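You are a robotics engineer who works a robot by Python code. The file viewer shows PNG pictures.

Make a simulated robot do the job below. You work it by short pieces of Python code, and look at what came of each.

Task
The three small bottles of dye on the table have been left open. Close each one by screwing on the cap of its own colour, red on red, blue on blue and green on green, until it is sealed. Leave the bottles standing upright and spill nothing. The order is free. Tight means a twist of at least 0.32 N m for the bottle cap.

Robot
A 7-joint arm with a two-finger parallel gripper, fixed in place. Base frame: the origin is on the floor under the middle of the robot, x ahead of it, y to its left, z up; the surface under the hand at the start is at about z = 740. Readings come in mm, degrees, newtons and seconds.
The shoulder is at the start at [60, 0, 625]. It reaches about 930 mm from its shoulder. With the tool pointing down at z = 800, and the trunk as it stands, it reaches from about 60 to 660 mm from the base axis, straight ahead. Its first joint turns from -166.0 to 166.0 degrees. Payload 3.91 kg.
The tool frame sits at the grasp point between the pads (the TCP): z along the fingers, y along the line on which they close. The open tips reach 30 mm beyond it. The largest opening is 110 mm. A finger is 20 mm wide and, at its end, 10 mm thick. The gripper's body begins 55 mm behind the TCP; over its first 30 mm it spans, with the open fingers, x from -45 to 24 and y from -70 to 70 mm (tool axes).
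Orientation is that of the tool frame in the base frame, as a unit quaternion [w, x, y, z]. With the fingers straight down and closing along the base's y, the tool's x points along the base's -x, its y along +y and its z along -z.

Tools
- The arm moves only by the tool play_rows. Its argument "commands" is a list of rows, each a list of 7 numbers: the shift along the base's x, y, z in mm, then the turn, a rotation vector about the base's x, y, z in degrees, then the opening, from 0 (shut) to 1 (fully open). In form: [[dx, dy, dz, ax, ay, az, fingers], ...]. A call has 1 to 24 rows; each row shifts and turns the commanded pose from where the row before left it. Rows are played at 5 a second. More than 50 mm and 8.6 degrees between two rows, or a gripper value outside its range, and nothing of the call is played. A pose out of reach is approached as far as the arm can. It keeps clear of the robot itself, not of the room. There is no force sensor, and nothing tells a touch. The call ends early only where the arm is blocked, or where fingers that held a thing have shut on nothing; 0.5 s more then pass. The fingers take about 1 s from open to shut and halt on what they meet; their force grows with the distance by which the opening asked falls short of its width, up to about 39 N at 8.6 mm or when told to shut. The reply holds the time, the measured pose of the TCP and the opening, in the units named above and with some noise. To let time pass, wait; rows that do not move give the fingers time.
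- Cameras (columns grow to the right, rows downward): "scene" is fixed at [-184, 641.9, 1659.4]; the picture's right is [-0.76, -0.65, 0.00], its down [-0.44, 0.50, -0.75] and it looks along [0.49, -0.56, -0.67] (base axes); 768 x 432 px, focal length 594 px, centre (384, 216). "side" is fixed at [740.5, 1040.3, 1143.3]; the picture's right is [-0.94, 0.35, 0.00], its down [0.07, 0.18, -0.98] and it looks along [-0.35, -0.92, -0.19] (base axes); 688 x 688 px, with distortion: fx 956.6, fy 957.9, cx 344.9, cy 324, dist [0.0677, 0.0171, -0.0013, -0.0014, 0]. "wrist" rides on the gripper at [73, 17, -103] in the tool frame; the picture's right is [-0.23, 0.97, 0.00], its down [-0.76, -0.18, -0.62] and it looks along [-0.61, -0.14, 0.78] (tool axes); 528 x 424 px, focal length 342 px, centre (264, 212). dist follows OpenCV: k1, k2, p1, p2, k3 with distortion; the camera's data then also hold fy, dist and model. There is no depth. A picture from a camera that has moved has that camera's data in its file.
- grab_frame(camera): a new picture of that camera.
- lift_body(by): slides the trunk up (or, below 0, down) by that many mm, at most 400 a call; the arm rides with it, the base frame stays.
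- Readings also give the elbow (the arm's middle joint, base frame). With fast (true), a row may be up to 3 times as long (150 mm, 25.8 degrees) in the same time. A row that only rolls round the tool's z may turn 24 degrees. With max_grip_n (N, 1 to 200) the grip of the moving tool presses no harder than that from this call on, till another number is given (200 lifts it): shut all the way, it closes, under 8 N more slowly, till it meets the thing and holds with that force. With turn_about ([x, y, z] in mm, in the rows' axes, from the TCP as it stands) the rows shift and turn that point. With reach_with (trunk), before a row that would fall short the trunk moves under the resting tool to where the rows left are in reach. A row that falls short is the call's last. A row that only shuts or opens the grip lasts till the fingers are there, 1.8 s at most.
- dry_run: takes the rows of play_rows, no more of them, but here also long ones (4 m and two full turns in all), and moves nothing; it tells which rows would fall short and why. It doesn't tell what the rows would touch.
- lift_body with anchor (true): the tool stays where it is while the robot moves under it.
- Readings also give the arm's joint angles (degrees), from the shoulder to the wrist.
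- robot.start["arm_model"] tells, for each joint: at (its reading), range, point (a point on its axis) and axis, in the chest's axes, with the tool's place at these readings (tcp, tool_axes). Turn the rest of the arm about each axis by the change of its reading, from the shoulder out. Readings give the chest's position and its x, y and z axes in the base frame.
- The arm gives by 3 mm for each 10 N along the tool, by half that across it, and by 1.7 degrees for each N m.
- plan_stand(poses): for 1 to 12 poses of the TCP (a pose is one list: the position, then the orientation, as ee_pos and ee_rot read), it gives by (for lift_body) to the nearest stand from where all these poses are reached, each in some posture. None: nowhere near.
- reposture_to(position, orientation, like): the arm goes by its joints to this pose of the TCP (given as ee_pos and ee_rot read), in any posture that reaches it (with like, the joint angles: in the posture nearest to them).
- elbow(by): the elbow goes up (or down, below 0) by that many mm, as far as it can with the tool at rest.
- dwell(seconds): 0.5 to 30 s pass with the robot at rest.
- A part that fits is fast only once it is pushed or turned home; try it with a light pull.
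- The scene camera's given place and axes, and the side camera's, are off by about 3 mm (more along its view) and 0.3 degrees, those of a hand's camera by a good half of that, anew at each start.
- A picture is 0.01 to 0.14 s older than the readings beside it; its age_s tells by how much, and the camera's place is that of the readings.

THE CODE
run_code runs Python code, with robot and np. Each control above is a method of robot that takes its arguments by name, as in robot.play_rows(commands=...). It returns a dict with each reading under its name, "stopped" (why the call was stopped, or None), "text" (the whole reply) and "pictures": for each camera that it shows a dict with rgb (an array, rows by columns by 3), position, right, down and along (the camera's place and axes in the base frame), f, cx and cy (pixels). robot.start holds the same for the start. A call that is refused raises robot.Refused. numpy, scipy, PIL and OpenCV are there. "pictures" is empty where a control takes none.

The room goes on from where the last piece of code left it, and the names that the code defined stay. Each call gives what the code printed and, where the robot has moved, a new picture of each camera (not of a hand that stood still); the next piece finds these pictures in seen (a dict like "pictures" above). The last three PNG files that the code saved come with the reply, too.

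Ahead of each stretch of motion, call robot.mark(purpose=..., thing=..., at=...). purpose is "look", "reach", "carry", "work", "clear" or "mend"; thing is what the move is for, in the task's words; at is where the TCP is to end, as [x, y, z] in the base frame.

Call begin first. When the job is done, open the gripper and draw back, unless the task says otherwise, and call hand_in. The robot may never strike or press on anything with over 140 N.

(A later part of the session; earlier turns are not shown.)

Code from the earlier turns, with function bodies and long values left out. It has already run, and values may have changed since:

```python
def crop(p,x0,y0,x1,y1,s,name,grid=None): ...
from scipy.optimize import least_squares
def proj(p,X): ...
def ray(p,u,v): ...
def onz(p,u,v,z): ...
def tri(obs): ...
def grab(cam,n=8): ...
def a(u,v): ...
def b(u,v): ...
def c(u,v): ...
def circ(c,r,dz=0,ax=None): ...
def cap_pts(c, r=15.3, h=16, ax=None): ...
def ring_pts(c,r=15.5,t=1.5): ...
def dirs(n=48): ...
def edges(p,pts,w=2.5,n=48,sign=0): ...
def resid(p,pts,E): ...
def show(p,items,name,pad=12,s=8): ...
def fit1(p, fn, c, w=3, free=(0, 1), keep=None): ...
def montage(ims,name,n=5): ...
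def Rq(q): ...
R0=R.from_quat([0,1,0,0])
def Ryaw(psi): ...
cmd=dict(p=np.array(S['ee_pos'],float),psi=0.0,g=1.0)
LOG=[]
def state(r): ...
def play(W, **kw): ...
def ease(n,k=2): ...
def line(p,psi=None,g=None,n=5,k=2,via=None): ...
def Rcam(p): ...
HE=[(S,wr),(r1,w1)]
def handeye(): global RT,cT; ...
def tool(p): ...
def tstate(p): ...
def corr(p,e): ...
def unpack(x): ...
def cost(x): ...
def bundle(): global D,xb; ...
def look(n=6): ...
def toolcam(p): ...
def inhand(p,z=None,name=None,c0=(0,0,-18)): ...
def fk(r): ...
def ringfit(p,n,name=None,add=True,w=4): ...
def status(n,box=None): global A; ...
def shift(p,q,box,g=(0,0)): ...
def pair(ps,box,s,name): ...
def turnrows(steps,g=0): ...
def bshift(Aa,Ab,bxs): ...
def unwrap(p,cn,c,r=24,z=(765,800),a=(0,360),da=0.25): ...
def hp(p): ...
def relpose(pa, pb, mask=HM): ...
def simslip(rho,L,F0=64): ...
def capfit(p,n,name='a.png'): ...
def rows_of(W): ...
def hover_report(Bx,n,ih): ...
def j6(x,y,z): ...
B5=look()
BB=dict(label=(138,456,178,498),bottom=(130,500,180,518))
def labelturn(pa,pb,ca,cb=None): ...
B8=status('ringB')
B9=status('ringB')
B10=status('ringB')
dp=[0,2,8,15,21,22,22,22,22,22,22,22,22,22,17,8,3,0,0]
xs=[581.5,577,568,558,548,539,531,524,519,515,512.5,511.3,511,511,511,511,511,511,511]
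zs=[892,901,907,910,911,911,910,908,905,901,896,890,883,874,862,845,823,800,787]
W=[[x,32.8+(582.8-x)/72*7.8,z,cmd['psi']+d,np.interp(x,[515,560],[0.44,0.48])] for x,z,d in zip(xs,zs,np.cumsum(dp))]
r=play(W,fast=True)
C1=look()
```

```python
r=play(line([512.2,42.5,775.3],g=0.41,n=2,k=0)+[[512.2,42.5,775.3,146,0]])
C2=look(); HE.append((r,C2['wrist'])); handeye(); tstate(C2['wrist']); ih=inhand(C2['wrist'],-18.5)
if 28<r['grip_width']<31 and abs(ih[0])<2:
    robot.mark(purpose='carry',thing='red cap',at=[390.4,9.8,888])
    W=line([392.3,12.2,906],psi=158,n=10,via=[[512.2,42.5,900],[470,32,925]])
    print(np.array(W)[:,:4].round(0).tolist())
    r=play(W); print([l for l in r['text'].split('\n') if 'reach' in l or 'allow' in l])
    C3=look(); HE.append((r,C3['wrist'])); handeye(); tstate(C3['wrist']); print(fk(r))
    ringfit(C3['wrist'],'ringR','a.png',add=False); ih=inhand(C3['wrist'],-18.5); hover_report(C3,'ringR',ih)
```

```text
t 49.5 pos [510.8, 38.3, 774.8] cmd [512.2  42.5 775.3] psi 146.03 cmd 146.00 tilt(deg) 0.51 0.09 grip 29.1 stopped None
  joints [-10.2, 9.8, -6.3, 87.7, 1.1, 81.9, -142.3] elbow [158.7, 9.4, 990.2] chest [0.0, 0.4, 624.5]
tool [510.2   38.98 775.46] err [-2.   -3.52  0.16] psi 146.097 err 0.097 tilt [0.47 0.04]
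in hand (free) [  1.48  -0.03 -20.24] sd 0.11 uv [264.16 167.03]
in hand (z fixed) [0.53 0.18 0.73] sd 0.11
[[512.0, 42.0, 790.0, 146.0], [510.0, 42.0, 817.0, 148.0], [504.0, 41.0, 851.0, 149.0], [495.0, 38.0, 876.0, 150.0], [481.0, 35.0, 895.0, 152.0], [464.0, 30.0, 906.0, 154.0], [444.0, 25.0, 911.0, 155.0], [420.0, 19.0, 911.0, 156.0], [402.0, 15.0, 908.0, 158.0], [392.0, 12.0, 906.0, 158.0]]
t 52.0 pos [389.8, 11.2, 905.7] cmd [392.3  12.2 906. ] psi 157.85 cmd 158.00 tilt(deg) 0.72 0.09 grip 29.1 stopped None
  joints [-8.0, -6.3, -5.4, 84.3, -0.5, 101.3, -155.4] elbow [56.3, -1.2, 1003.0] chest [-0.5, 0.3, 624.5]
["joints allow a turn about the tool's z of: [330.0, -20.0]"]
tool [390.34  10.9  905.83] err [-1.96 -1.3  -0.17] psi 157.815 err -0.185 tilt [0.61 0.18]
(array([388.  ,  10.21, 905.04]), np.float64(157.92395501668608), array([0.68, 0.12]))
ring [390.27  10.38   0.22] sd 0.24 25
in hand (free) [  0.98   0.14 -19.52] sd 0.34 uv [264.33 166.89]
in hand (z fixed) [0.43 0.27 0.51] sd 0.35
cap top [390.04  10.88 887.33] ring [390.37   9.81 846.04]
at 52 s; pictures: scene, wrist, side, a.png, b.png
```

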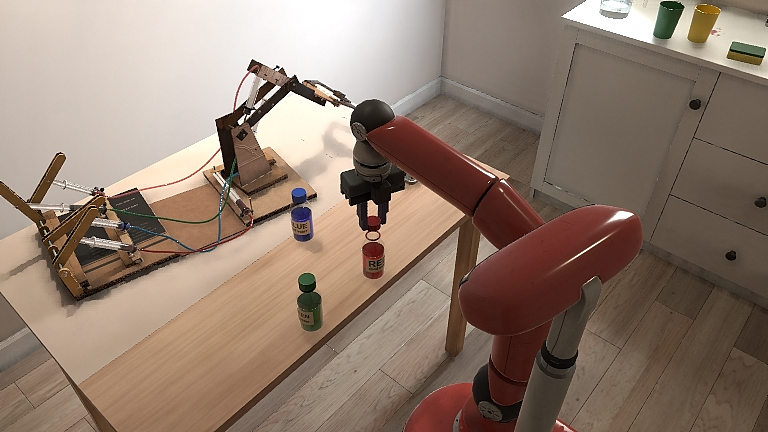

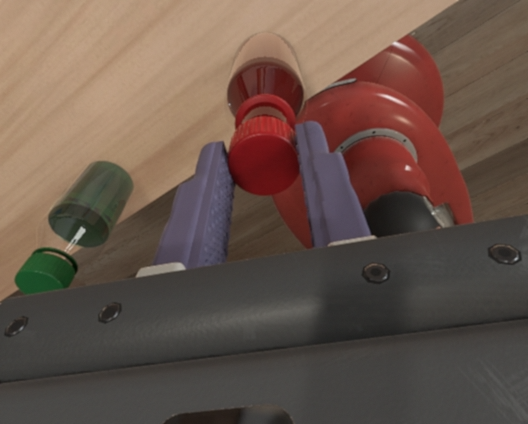

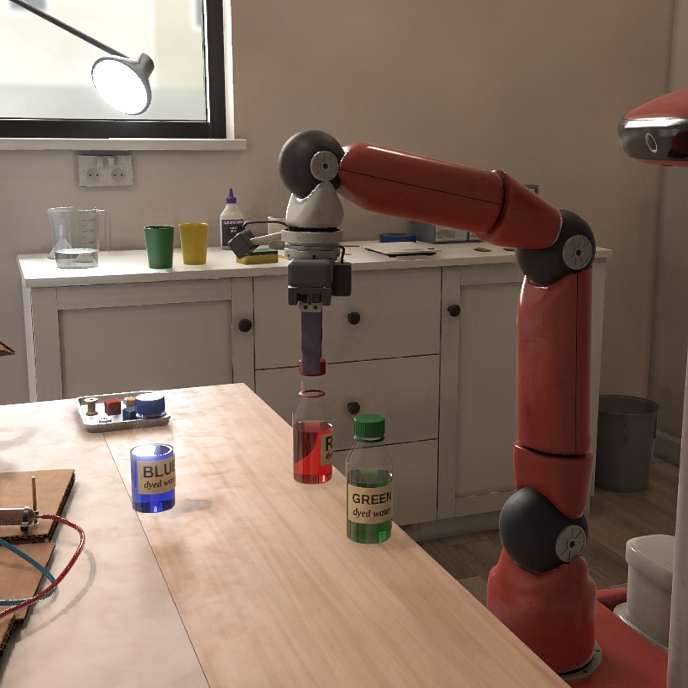

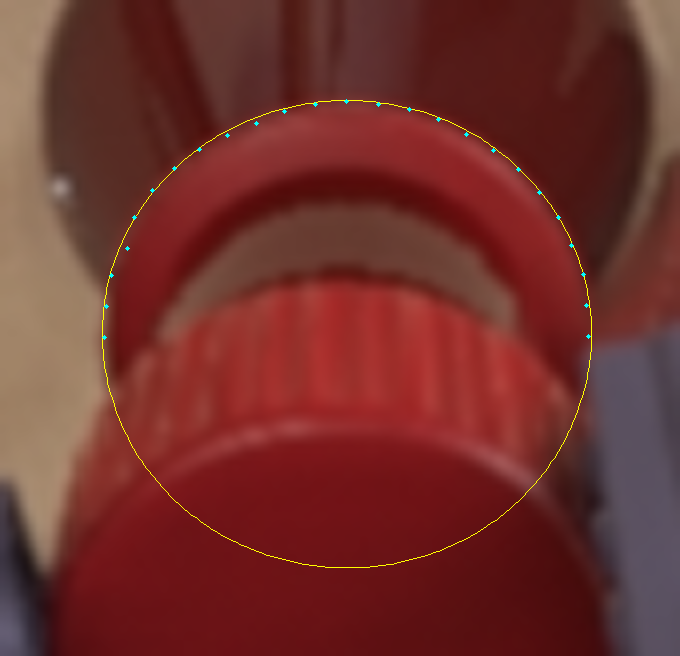

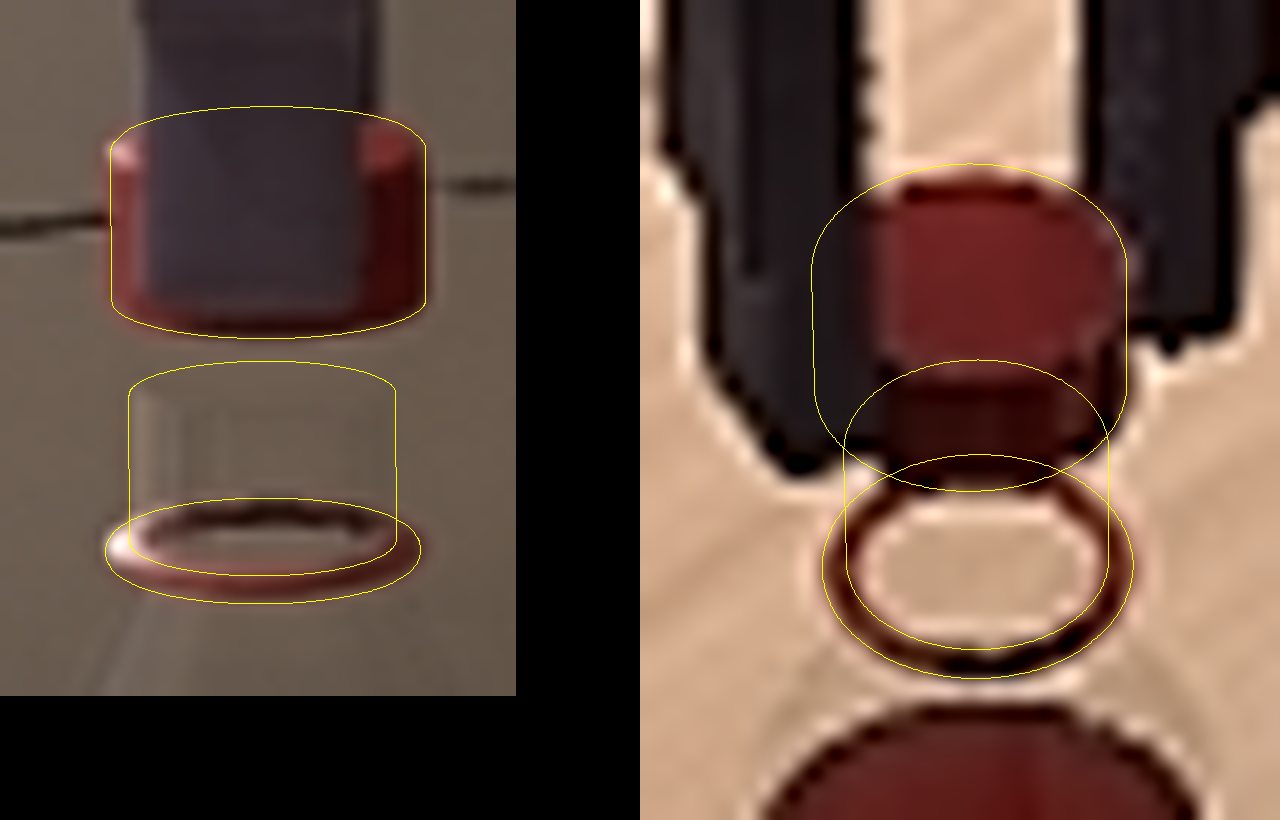

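```python
def play(W,ay=0,**kw):
    rows=rows_of(W); rows[0][4]=ay
    r=robot.play_rows(commands=rows,**kw)
    cmd.update(p=np.array(W[-1][:3],float),psi=float(W[-1][3]),g=float(W[-1][4])); LOG.append((dict(cmd),r)); state(r)
    if r['stopped'] or 'out of reach' in r['text']: print(r['text']); raise RuntimeError('call ended early')
    return r
r=play([[392.5,11.9,902,158,0],[392.6,11.8,896,158,0],[392.6,11.8,891,158,0],[392.6,11.8,888,158,0],[392.9,11.8,886,158,0]],ay=0.35)
C4=look(); t,_=tstate(C4['wrist']); BR=dict(label=(318,430,336,468),bottom=(290,470,336,488)); bshift(C3,C4,BR)
if (t[2]+r['ee_pos'][2])/2<890.5:
    robot.mark(purpose='work',thing='red cap',at=[390.4,9.8,884])
    r=play(turnrows([(3,0.3,0.1,-2),(8,0.3,0.2,-2),15,20,20,20,20,20,20,20,20,15,7,1.5,0.5]))
    C5=status('ringR'); bshift(C4,C5,BR); bshift(C3,C5,BR)
```

```text
t 53.1 pos [388.1, 10.0, 888.2] cmd [392.9  11.8 886. ] psi 157.85 cmd 158.00 tilt(deg) -0.09 0.13 grip 29.1 stopped None
  joints [-7.9, -6.7, -5.6, 87.7, -0.5, 99.2, -155.6] elbow [53.1, -3.1, 1003.9] chest [0.1, 0.3, 625.2]
tool [388.33   8.95 887.07] err [-4.57 -2.85  1.07] psi 157.876 err -0.124 tilt [-0.2   0.03]
label [ 1.28 -0.42  0.89]
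bottom [ 1.66 -0.65  0.99]
t 56.5 pos [391.2, 10.9, 885.9] cmd [393.5  12.1 882. ] psi -51.85 cmd -52.00 tilt(deg) -0.36 0.30 grip 29.1 stopped None
  joints [6.5, -6.4, 6.9, 87.7, 1.1, 98.9, 52.3] elbow [56.1, 3.4, 1002.2] chest [-0.0, 0.4, 625.1]
tool [392.93  10.   885.63] err [-0.57 -2.1   3.63] psi -51.794 err 0.206 tilt [-0.41  0.24]
fk (array([390.35,   9.25, 886.59]), np.float64(-51.778447456355075), array([-0.19,  0.3 ]))
in hand (free) [  0.69   0.25 -19.21] sd 0.51 uv [264.42 166.61]
in hand (z fixed) [0.03 0.4  0.57] sd 0.51
label [-1.58 -0.01  0.33]
bottom [-2.75  0.7   0.99]
label [-0.46 -0.11  0.47]
bottom [-1.13  0.04  0.99]
at 57 s; pictures: scene, wrist, side, b.png, a.png
```

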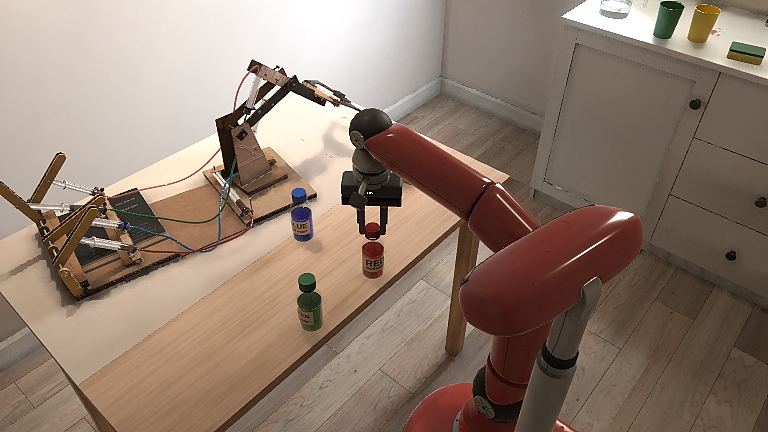

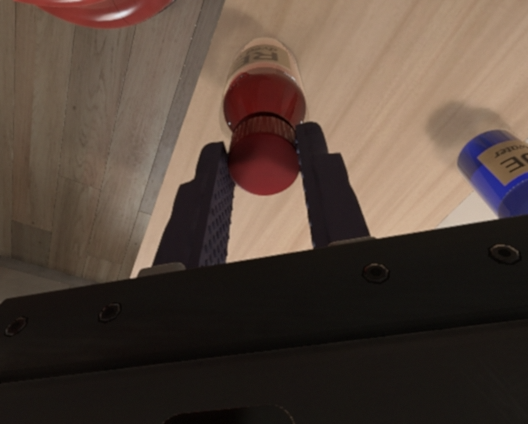

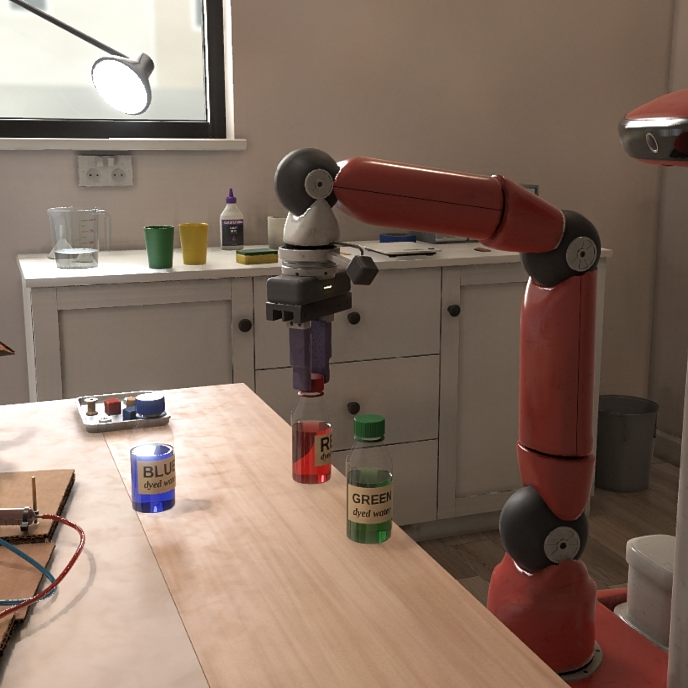

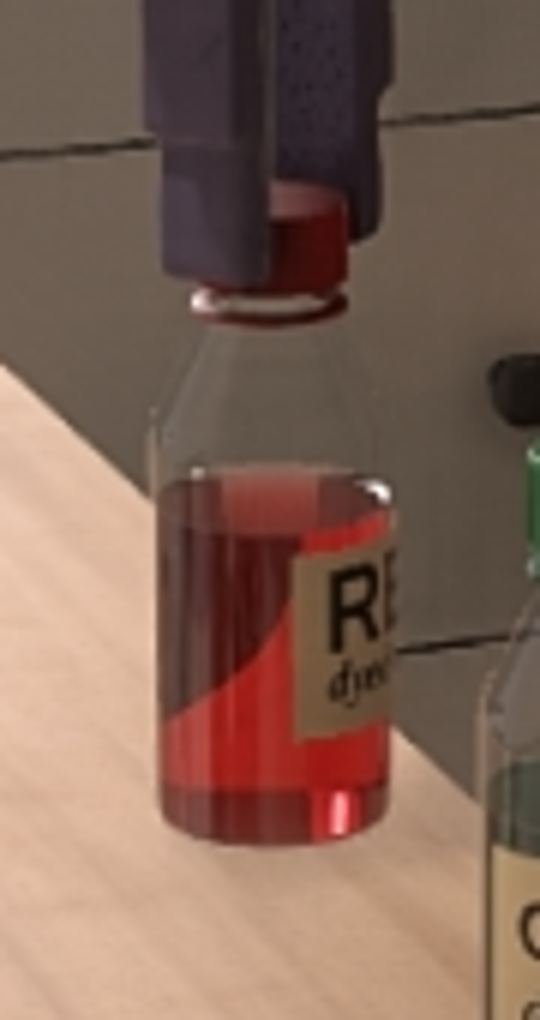

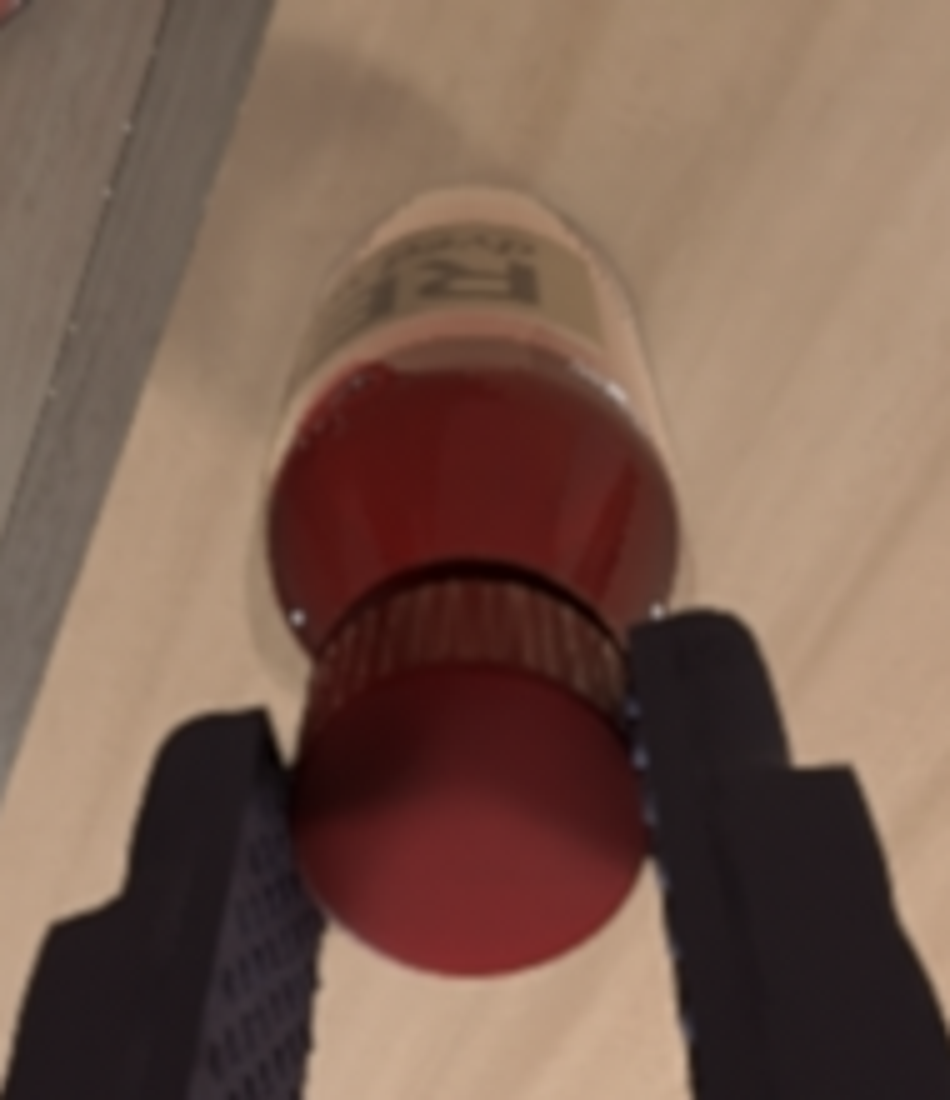

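```python
def yawerr(r,Ax):
    M=Rq(r['ee_rot']).as_matrix(); a1=np.degrees(np.arctan2(-M[1,0],-M[0,0])); M=tool(Ax['wrist'])[1].as_matrix(); a2=np.degrees(np.arctan2(-M[1,0],-M[0,0]))
    return np.mean([(x-cmd['psi']+180)%360-180 for x in (a1,a2,fk(r)[1])])
def bcen(Aref,Ax,n,bx):
    s_=shift(Aref['side'],Ax['side'],bx); q=corr(Ax['side'],D['side']); uv=proj(q,[*D[n][:2],740])[0]; return onz(q,uv[0]+s_[0],uv[1]+s_[1],740)
CUR=[]
def redlog(Ax):
    e=yawerr(r,Ax); bt=labelturn(C3['side'],Ax['side'],D['ringR'],bcen(C3,Ax,'ringR',BR['bottom']))
    rb=shift(CUR[-1][0]['wrist'],Ax['wrist'],(245,119,283,132)) if CUR else None
    print('>>> turned %.1f bottle %s net %.1f err %.2f ribs %s'%(158-cmd['psi']-e,bt,158-cmd['psi']-e-bt[1],e,rb),'bottom',shift(C3['side'],Ax['side'],BR['bottom']))
    if CUR: relpose(CUR[-1][0]['wrist'],Ax['wrist'])
    CUR.append((Ax,cmd['psi'],e,bt[1],r)); return e,bt[1]
redlog(C5)
r=play(turnrows([(3,0.6,0,-3),(5,0.8,0,-4),(5,0.8,0,-4),(5,0.6,0,-3.5),1.5,0.5])); e,b0=redlog(look())
for k in range(3):
    r=play(turnrows([3.5,4.5,1.5,0.5])); e,b1=redlog(look())
    if b1-b0>5: break
    b0=b1
```

```text
>>> turned 209.8 bottle (np.float64(0.594), 13.75, 0) net 196.1 err 0.19 ribs None bottom [-1.13  0.04  0.99]
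t 58.0 pos [390.1, 10.7, 885.6] cmd [396.3  12.1 867.5] psi -72.02 cmd -72.00 tilt(deg) 0.51 -0.08 grip 29.1 stopped None
  joints [7.9, -6.5, 8.3, 88.2, 1.0, 98.0, 72.5] elbow [55.0, 7.0, 1004.8] chest [-1.7, 1.3, 624.5]
>>> turned 230.0 bottle (np.float64(0.608), 14.25, 0) net 215.8 err -0.02 ribs [-0.21  0.05  0.94] bottom [-1.22  0.1   0.99]
rel [0.225, 0.76, -0.206, -0.481, -0.578, -20.296] n 4786 res/sig 0.24
t 59.1 pos [390.4, 10.8, 885.5] cmd [396.3  12.1 867.5] psi -81.97 cmd -82.00 tilt(deg) 0.25 -0.06 grip 29.1 stopped None
  joints [8.5, -6.4, 9.0, 88.0, 0.9, 98.1, 82.4] elbow [57.9, 5.7, 1002.2] chest [-1.7, 1.3, 624.4]
>>> turned 239.9 bottle (np.float64(0.604), 14.25, 0) net 225.7 err 0.08 ribs [-0.05  0.01  0.98] bottom [-1.28  0.14  0.99]
rel [0.22, 0.241, -0.362, -0.122, 0.04, -9.788] n 7119 res/sig 0.18
t 60.1 pos [391.6, 8.8, 884.8] cmd [396.3  12.1 867.5] psi -91.94 cmd -92.00 tilt(deg) 0.25 0.24 grip 29.1 stopped None
  joints [9.3, -6.4, 9.4, 88.0, 1.2, 98.1, 92.2] elbow [56.2, 5.6, 1003.9] chest [-1.5, 1.3, 624.4]
>>> turned 250.0 bottle (np.float64(0.612), 14.5, 0) net 235.5 err 0.01 ribs [ 0.1  -0.03  0.99] bottom [-1.35  0.03  0.99]
rel [0.485, -0.62, -0.027, 0.315, 0.178, -10.255] n 7292 res/sig 0.16
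t 61.1 pos [391.9, 11.8, 884.3] cmd [396.3  12.1 867.5] psi -101.61 cmd -102.00 tilt(deg) 0.29 -0.36 grip 29.1 stopped None
  joints [9.9, -6.5, 10.1, 88.1, 1.0, 98.1, 101.8] elbow [55.7, 5.3, 1003.6] chest [-1.4, 1.3, 624.4]
>>> turned 259.6 bottle (np.float64(0.619), 14.75, 0) net 244.8 err 0.44 ribs [ 0.04 -0.1   0.92] bottom [-1.33  0.11  0.99]
rel [0.11, 0.527, -0.012, -0.172, 0.022, -9.418] n 7531 res/sig 0.15
at 61 s; pictures: scene, wrist, side
```

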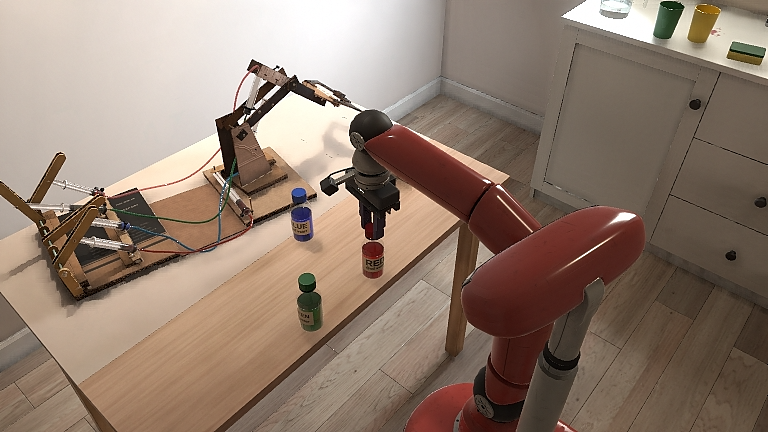

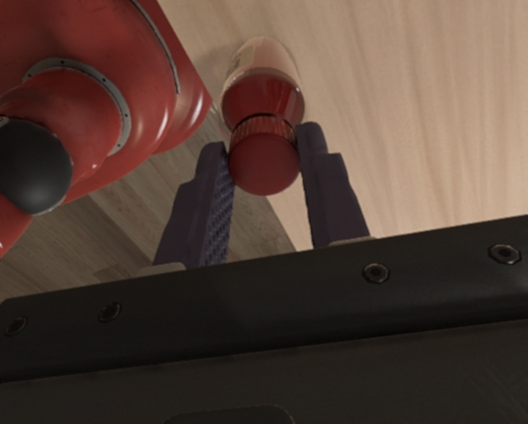

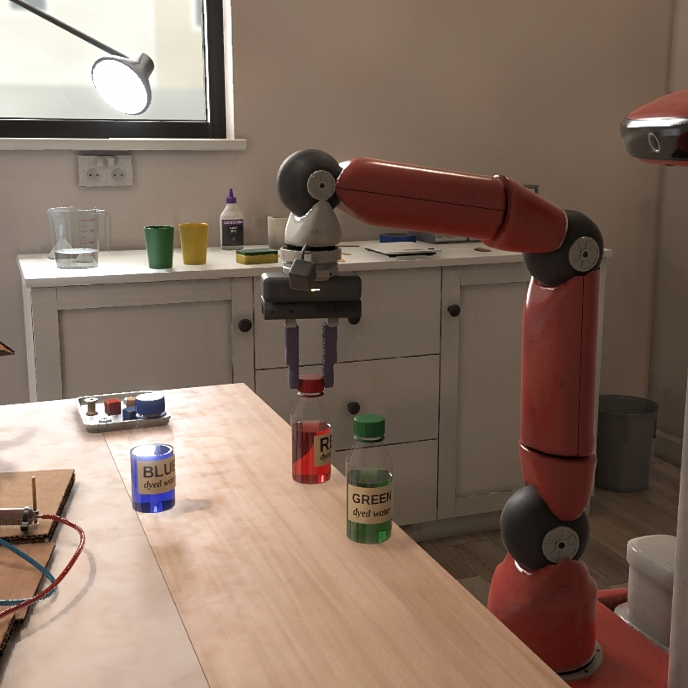

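```python
for k in range(3):
    r=play(turnrows([(3.5,0.15,0,-0.7) if k==0 else 3.5,4.5,1.5,0.5])); e,b1=redlog(look())
    if b1-b0>5: break
    b0=b1
C6=status('ringR')
```

```text
t 62.1 pos [391.6, 11.7, 884.2] cmd [396.45  12.1  866.8 ] psi -111.44 cmd -112.00 tilt(deg) 0.38 -0.16 grip 29.1 stopped None
  joints [10.6, -6.6, 10.7, 88.2, 1.1, 97.9, 111.6] elbow [56.6, 9.0, 1002.9] chest [-1.5, 1.3, 624.4]
>>> turned 269.4 bottle (np.float64(0.642), 15.25, 0) net 254.2 err 0.56 ribs [0.16 0.13 0.96] bottom [-1.32  0.04  0.99]
rel [-0.249, -0.214, -0.092, 0.141, -0.156, -9.805] n 7557 res/sig 0.14
t 63.2 pos [391.9, 11.6, 884.0] cmd [396.45  12.1  866.8 ] psi -121.33 cmd -122.00 tilt(deg) 0.72 -0.12 grip 29.1 stopped None
  joints [11.4, -6.7, 11.3, 88.4, 1.3, 97.6, 121.5] elbow [54.3, 10.5, 1003.0] chest [-1.5, 1.2, 624.4]
>>> turned 279.4 bottle (np.float64(0.653), 17.0, 0) net 262.4 err 0.59 ribs [-0.23  0.17  0.95] bottom [-1.55  0.02  0.99]
rel [0.287, -0.056, -0.224, 0.177, -0.321, -10.143] n 7750 res/sig 0.15
t 64.2 pos [391.7, 9.7, 884.8] cmd [396.45  12.1  866.8 ] psi -131.48 cmd -132.00 tilt(deg) 0.71 -0.18 grip 29.1 stopped None
  joints [12.2, -6.8, 11.9, 88.4, 1.3, 97.6, 131.2] elbow [55.2, 9.3, 1001.4] chest [-1.3, 1.1, 624.4]
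>>> turned 289.4 bottle (np.float64(0.619), 26.75, 0) net 262.7 err 0.58 ribs [-0.05 -0.03  0.97] bottom [-2.03 -0.17  0.99]
rel [0.09, -0.812, 0.005, 0.17, -0.005, -9.929] n 8091 res/sig 0.17
tool [390.97   8.99 884.53] err [-5.48 -3.11 17.73] psi -131.379 err 0.621 tilt [ 0.87 -0.27]
fk (array([390.42,   9.12, 884.31]), np.float64(-131.3993055895668), array([ 0.83, -0.12]))
in hand (free) [  0.83  -0.1  -18.82] sd 0.21 uv [263.67 167.56]
in hand (z fixed) [0.38 0.   0.45] sd 0.21
at 64 s; pictures: scene, wrist, side, b.png, a.png
```

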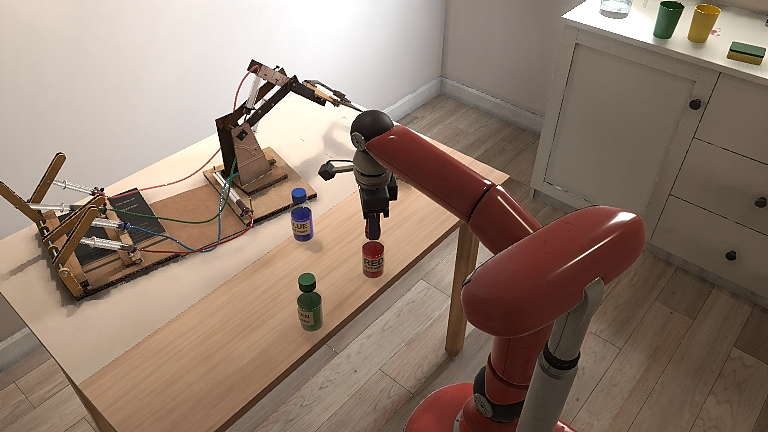

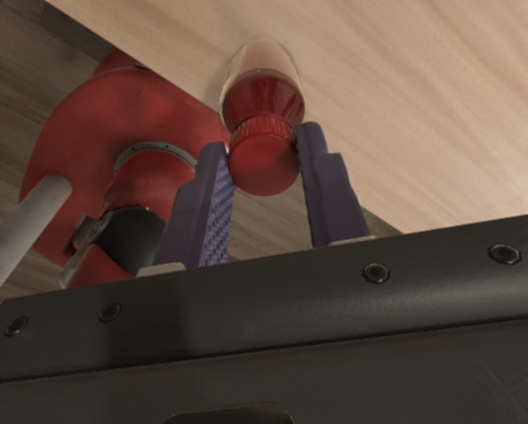

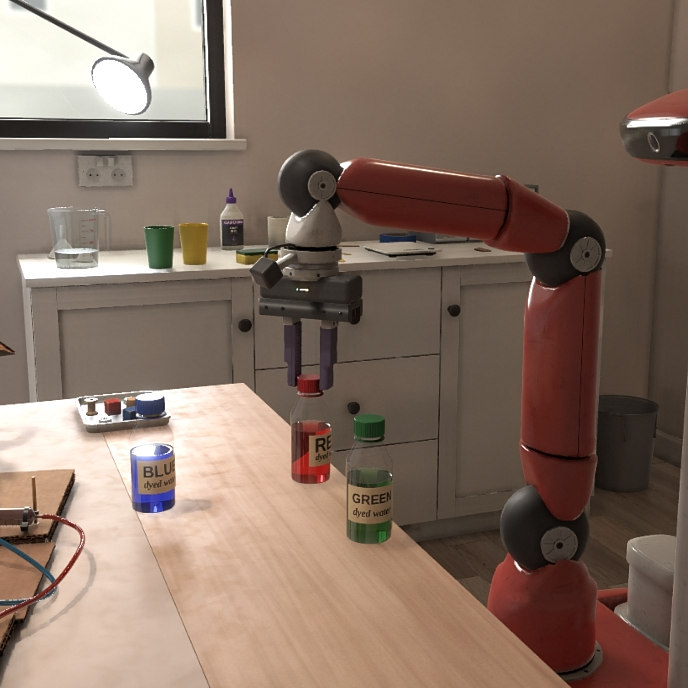

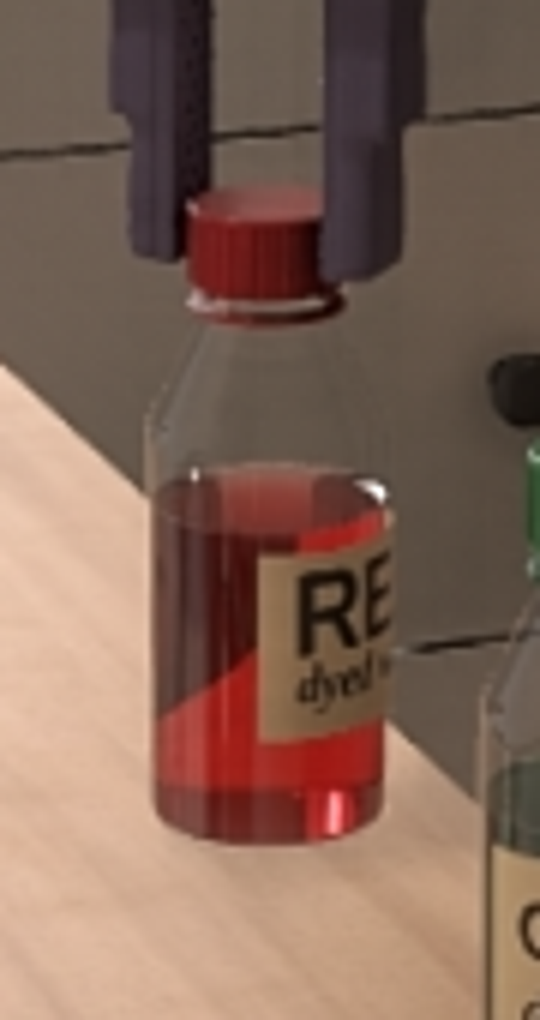

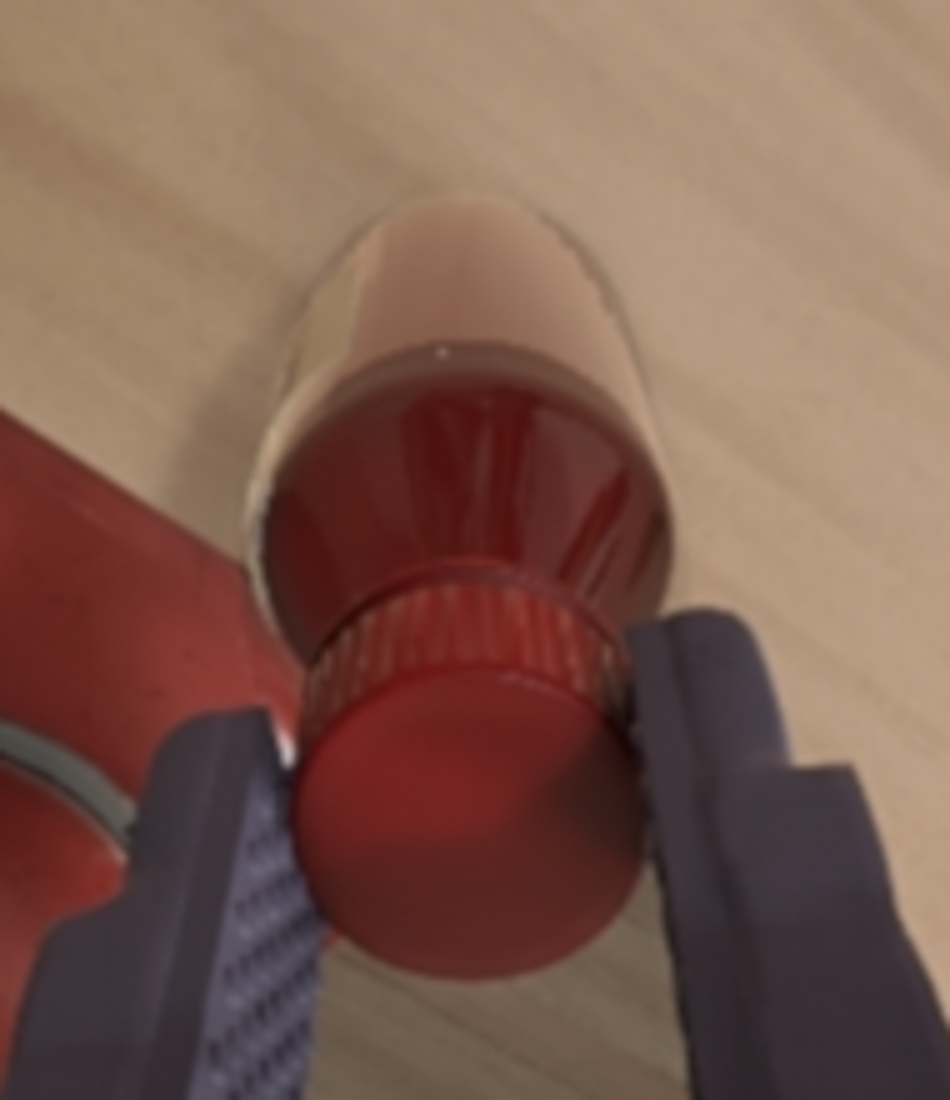

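```python
r=play(turnrows([(0.5,0.6,0.2,-2.8),2.5,3,2.5,1,0.5])); e,b1=redlog(look())
C7=status('ringR'); print('bottle',labelturn(C6['side'],C7['side'],bcen(C3,C6,'ringR',BR['bottom']),bcen(C3,C7,'ringR',BR['bottom'])),'label',shift(C6['wrist'],C7['wrist'],(226,45,252,78)))
```

```text
t 65.6 pos [392.4, 10.9, 883.1] cmd [397.05  12.3  864.  ] psi -141.46 cmd -142.00 tilt(deg) 0.84 -0.31 grip 29.1 stopped None
  joints [12.9, -6.7, 12.6, 88.6, 1.3, 97.3, 141.2] elbow [55.3, 10.4, 1002.4] chest [-1.9, 1.1, 624.4]
>>> turned 299.4 bottle (np.float64(0.652), 28.75, 0) net 270.6 err 0.60 ribs [-1.45  1.63  0.89] bottom [-1.94 -0.09  0.99]
rel [0.497, 0.401, -1.196, 0.13, -0.104, -10.002] n 8573 res/sig 0.18
tool [391.85   8.47 883.46] err [-5.2  -3.83 19.46] psi -141.331 err 0.669 tilt [ 0.84 -0.17]
fk (array([390.77,   9.35, 882.81]), np.float64(-141.40205296741757), array([ 0.87, -0.17]))
in hand (free) [  0.72   0.05 -17.42] sd 0.22 uv [263.96 169.04]
in hand (z fixed) [ 1.03 -0.02  0.02] sd 0.22
bottle (np.float64(0.898), 2.25, 0) label [-4.47  7.21  0.95]
at 66 s; pictures: scene, wrist, side, b.png, a.png
```

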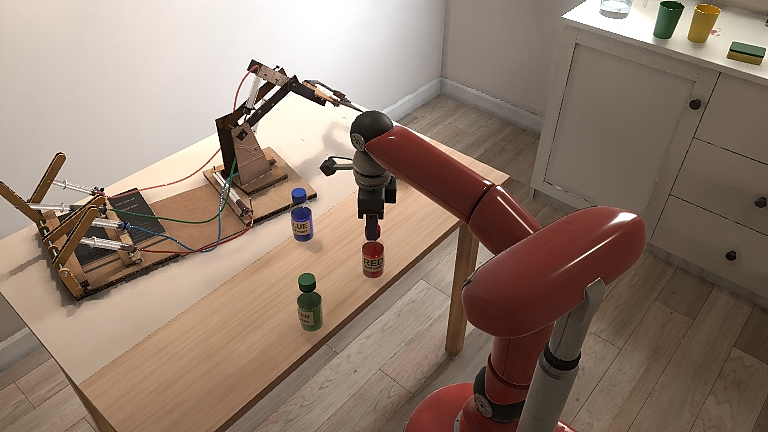

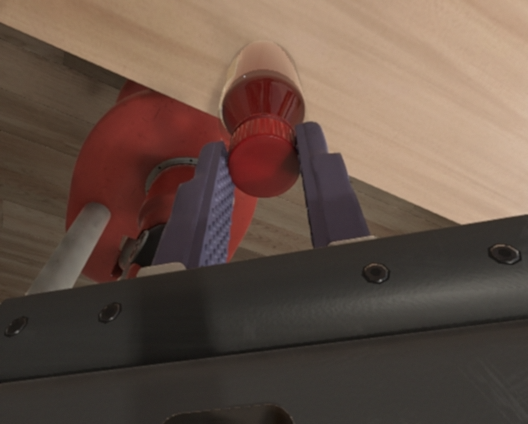

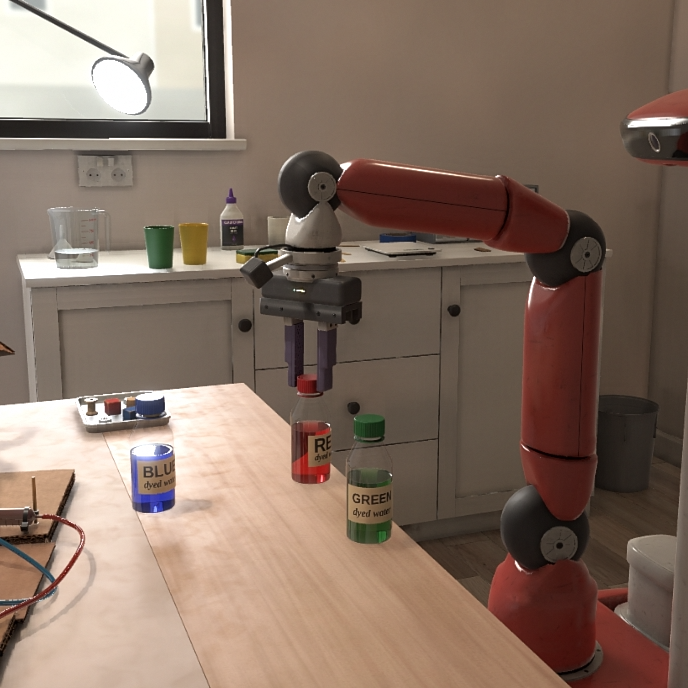

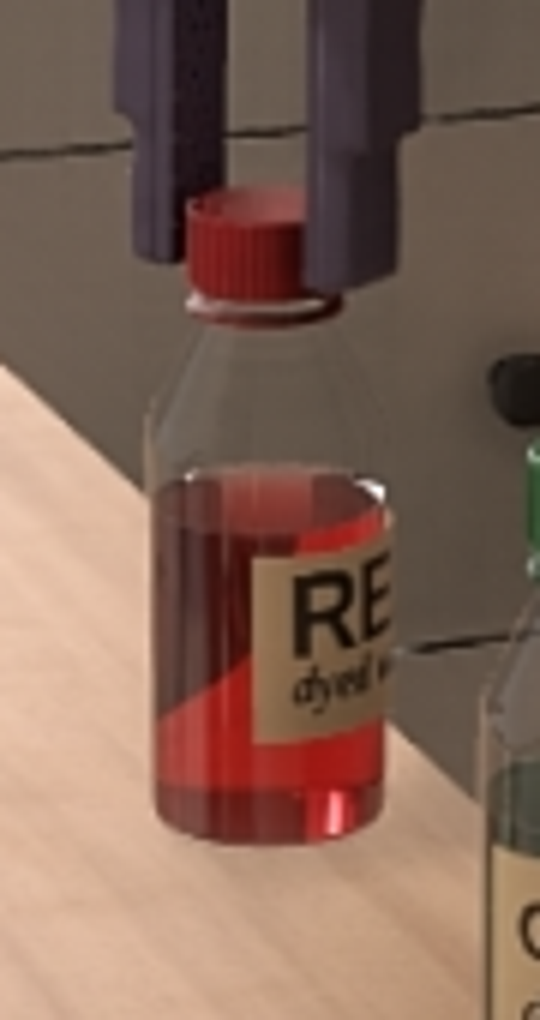

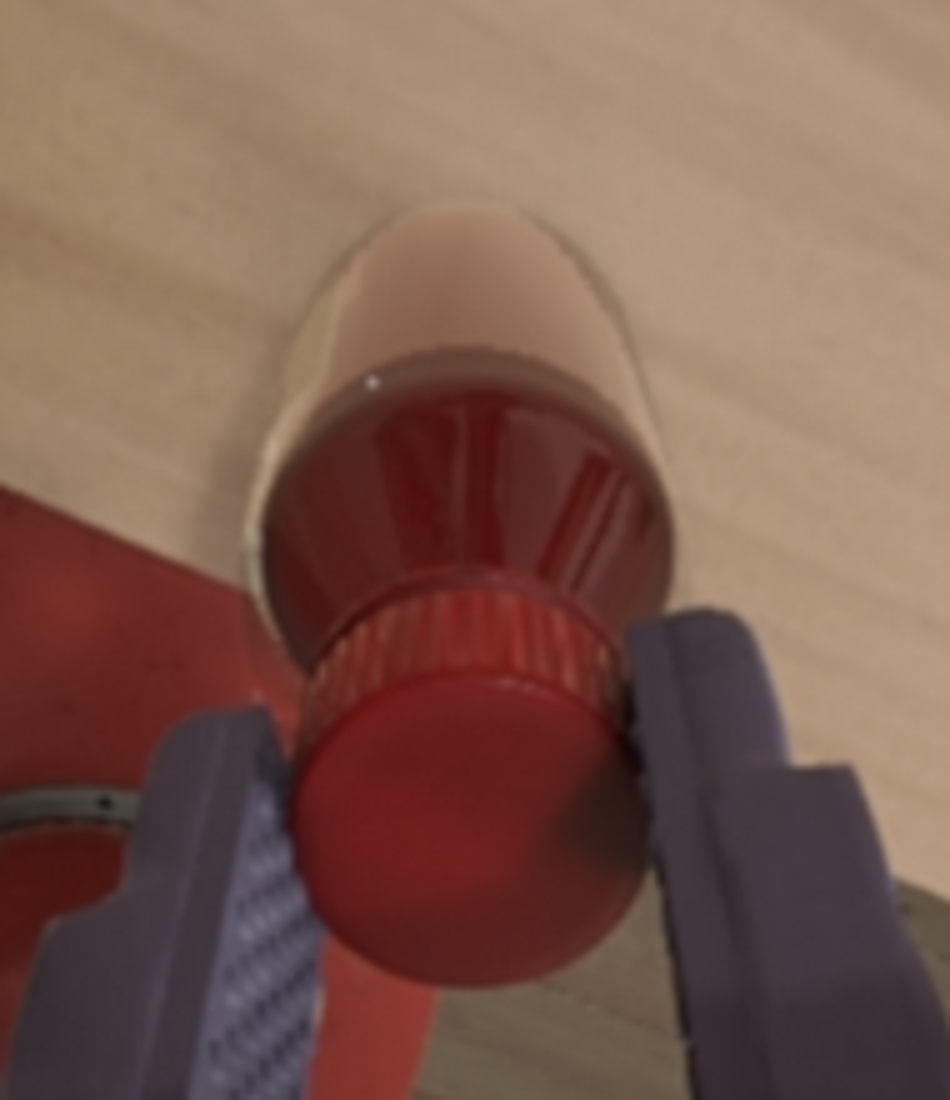

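```python
robot.mark(purpose='reach',thing='red cap',at=[392.5,10,896])
ps_=cmd['psi']
W=line([394.0,11.9,883.3],n=3,k=1)+[[394,11.9,883.3,ps_,0.36],[394,11.9,888,ps_+6,0.36],[394,11.9,895,ps_+14,0.36],[394,11.9,900,ps_+22,0.36],[394,11.9,900,ps_+22,0.145]]
r=play(W)
C8=look(); tstate(C8['wrist']); print('yaw err',yawerr(r,C8)); bshift(C7,C8,BR)
def topview(Ax,n):
    u,v=proj(corr(Ax['side'],D['side']),D[n])[0].astype(int); crop(Ax['side'],u-45,v-50,u+45,v+120,6,'b.png'); crop(Ax['wrist'],170,0,360,220,5,'a.png')
topview(C8,'ringR')
def capunder(p,z,name='c.png'):
    q=toolcam(p); fn=lambda c:cap_pts(c,D['r'],D['h'])
    cc,E,rs=fit1(q,fn,[0,0,z],w=4,keep=lambda E:((E[:,3]<-0.5)|(E[:,3]>0.9)))
    s=least_squares(lambda x:resid(q,fn([x[0],x[1],z]),E)-0.4,cc[:2],loss='soft_l1',f_scale=.3)
    off=(tool(p)[1]*R0.inv()).apply([*s.x,0]); print('cap in hand frame',s.x,'base',off); show(q,[(fn([*s.x,z]),E),(fn([0,0,z]),None)],name); return off
capunder(C8['wrist'],-34);
```

```text
t 68.8 pos [390.7, 9.3, 899.0] cmd [394.   11.9 900. ] psi -120.10 cmd -120.00 tilt(deg) 0.16 -0.04 grip 16.1 stopped None
  joints [11.3, -6.4, 11.1, 85.5, 1.3, 100.5, 120.1] elbow [55.9, 9.1, 1000.4] chest [-0.1, 0.3, 624.8]
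tool [389.85   9.66 898.2 ] err [-4.15 -2.24 -1.8 ] psi -120.085 err -0.085 tilt [0.22 0.05]
yaw err -0.1030001588091712
label [-0.13 -0.14  0.98]
bottom [ 0.1  -0.21  1.  ]
cap in hand frame [1.22 0.76] base [ 0.04 -1.43 -0.  ]
at 69 s; pictures: scene, wrist, side, b.png, a.png, c.png
```

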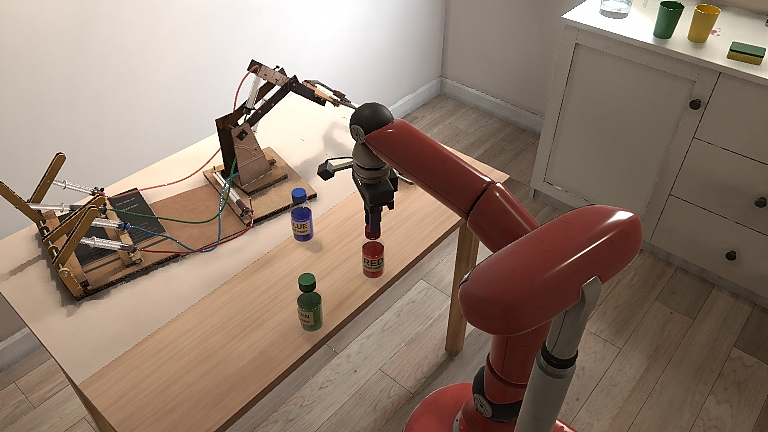

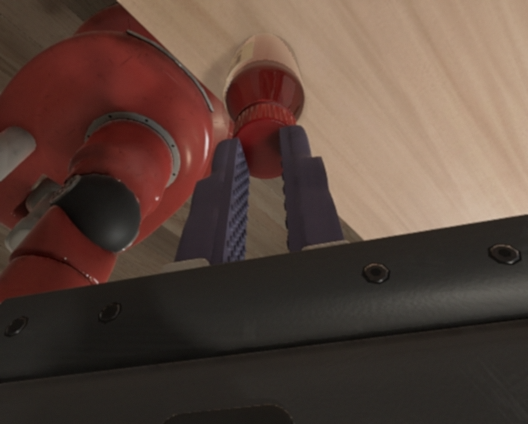

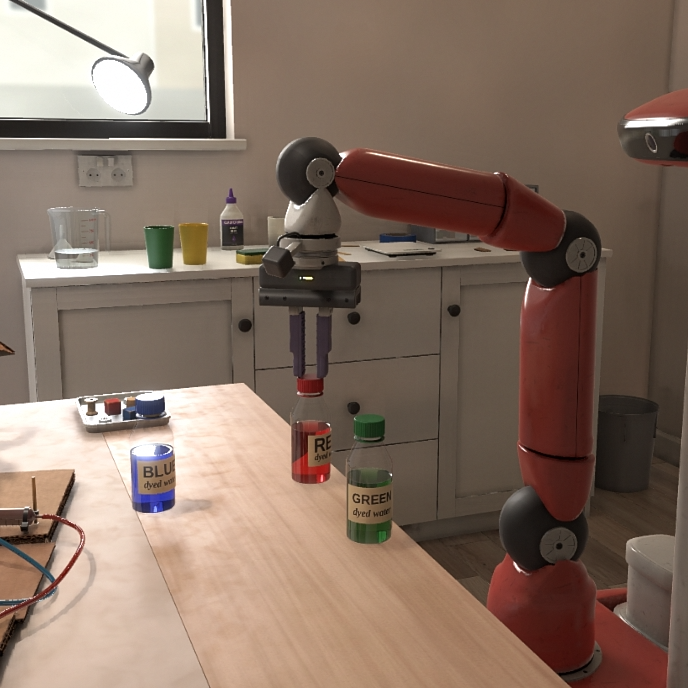

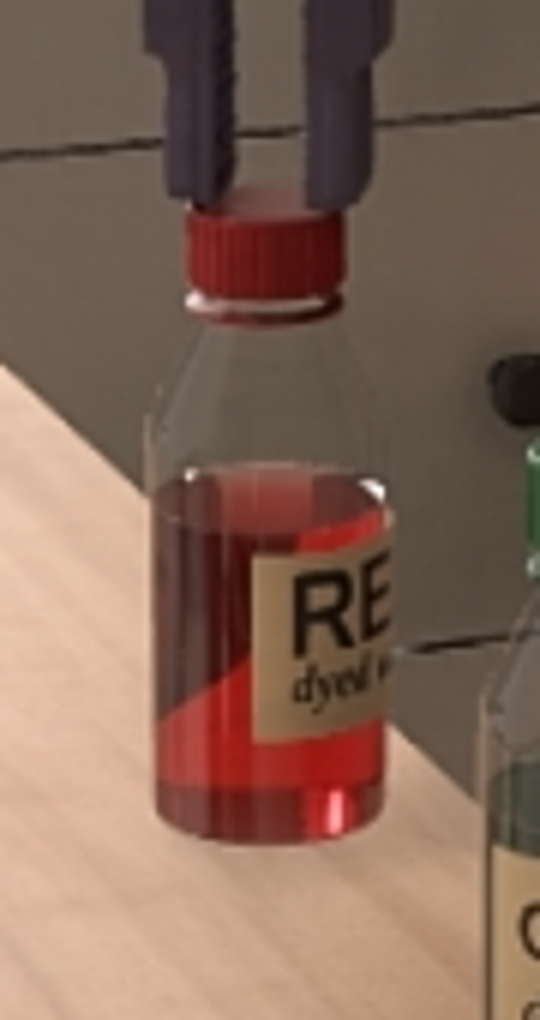

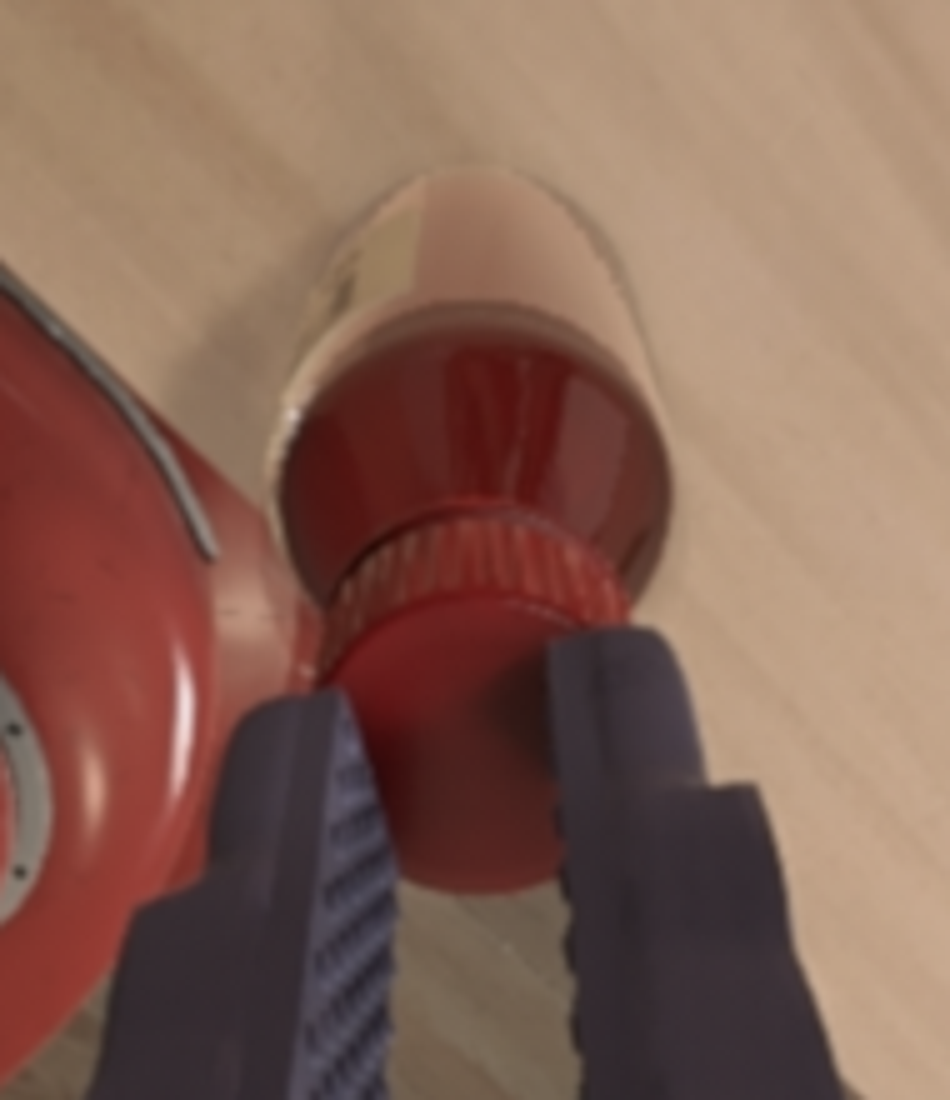

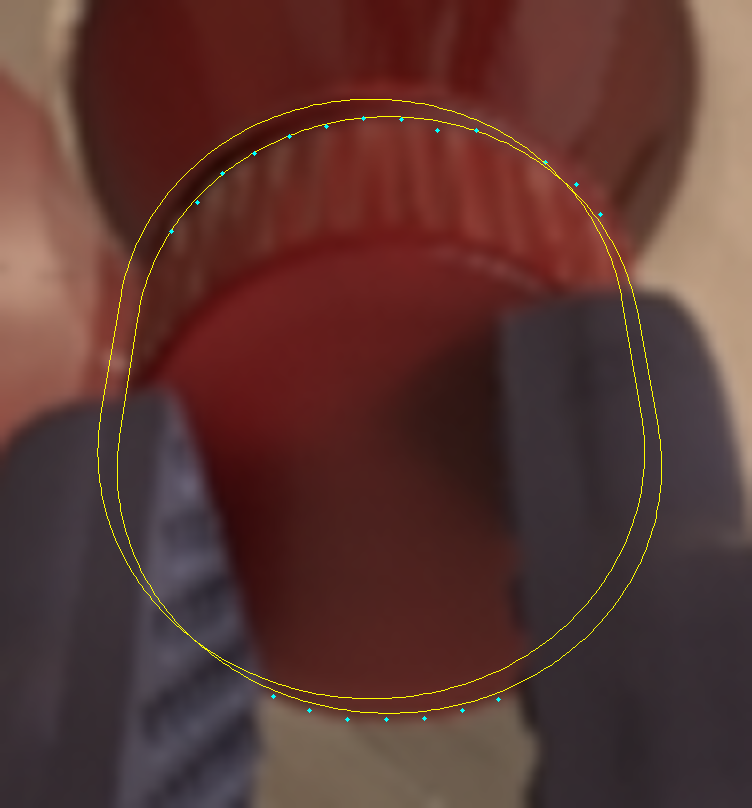

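```python
robot.mark(purpose='work',thing='red cap',at=[392.3,9.5,896])
r=play(turnrows([(0,0.6,-0.7,-3),(0,0.6,0,-4),(0,0.9,0,-6.5),(0,1.0,0,-7),(0,0.9,0,-6),(0,0.5,0,-3.5)],g=0.145))
C9=look(); tstate(C9['wrist']); print('yaw err',yawerr(r,C9)); bshift(C8,C9,BR)
def twist(prev,n,Aref,bx,steps=(2,3,1.5,0.5)):
    global r
    r=play(turnrows(list(steps),g=0.145)); Ax=look()
    print('>>> yaw err %.2f'%yawerr(r,Ax),'bottle',labelturn(prev['side'],Ax['side'],bcen(Aref,prev,n,bx),bcen(Aref,Ax,n,bx)),'ribs',shift(prev['wrist'],Ax['wrist'],(247,108,281,121)),'bottom',shift(prev['side'],Ax['side'],bx)); relpose(prev['wrist'],Ax['wrist']); return Ax
if r['ee_pos'][2]>893 and r['grip_width']<19:
    C10=twist(C9,'ringR',C3,BR['bottom']); topview(C10,'ringR'); pair([C9['wrist'],C10['wrist']],(205,20,325,200),5,'c.png')
else: topview(C9,'ringR')
```

```text
t 70.2 pos [391.7, 9.2, 896.3] cmd [398.5  11.2 870. ] psi -120.00 cmd -120.00 tilt(deg) 0.92 0.00 grip 16.4 stopped None
  joints [11.3, -6.2, 11.0, 86.2, 1.4, 99.2, 120.0] elbow [59.7, 6.8, 1002.2] chest [-2.0, 0.9, 626.3]
tool [390.69   8.93 894.97] err [-7.81 -2.27 24.97] psi -120.110 err -0.110 tilt [0.92 0.07]
yaw err -0.07542462966580388
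label [0.02 0.12 0.99]
bottom [-0.03  0.12  1.  ]
t 71.4 pos [391.5, 9.6, 895.8] cmd [398.5  11.2 870. ] psi -126.25 cmd -127.00 tilt(deg) 0.77 0.26 grip 16.4 stopped None
  joints [11.7, -5.9, 11.3, 85.9, 1.5, 99.4, 126.1] elbow [60.8, 10.1, 1001.0] chest [-2.7, 0.1, 625.6]
>>> yaw err 0.75 bottle (np.float64(0.827), 3.5, 0) ribs [-0.09 -0.01  0.97] bottom [-0.14  0.07  1.  ]
rel [0.822, -0.097, -0.039, 0.28, 0.127, -6.079] n 8839 res/sig 0.14
at 71 s; pictures: scene, wrist, side, b.png, a.png, c.png
```

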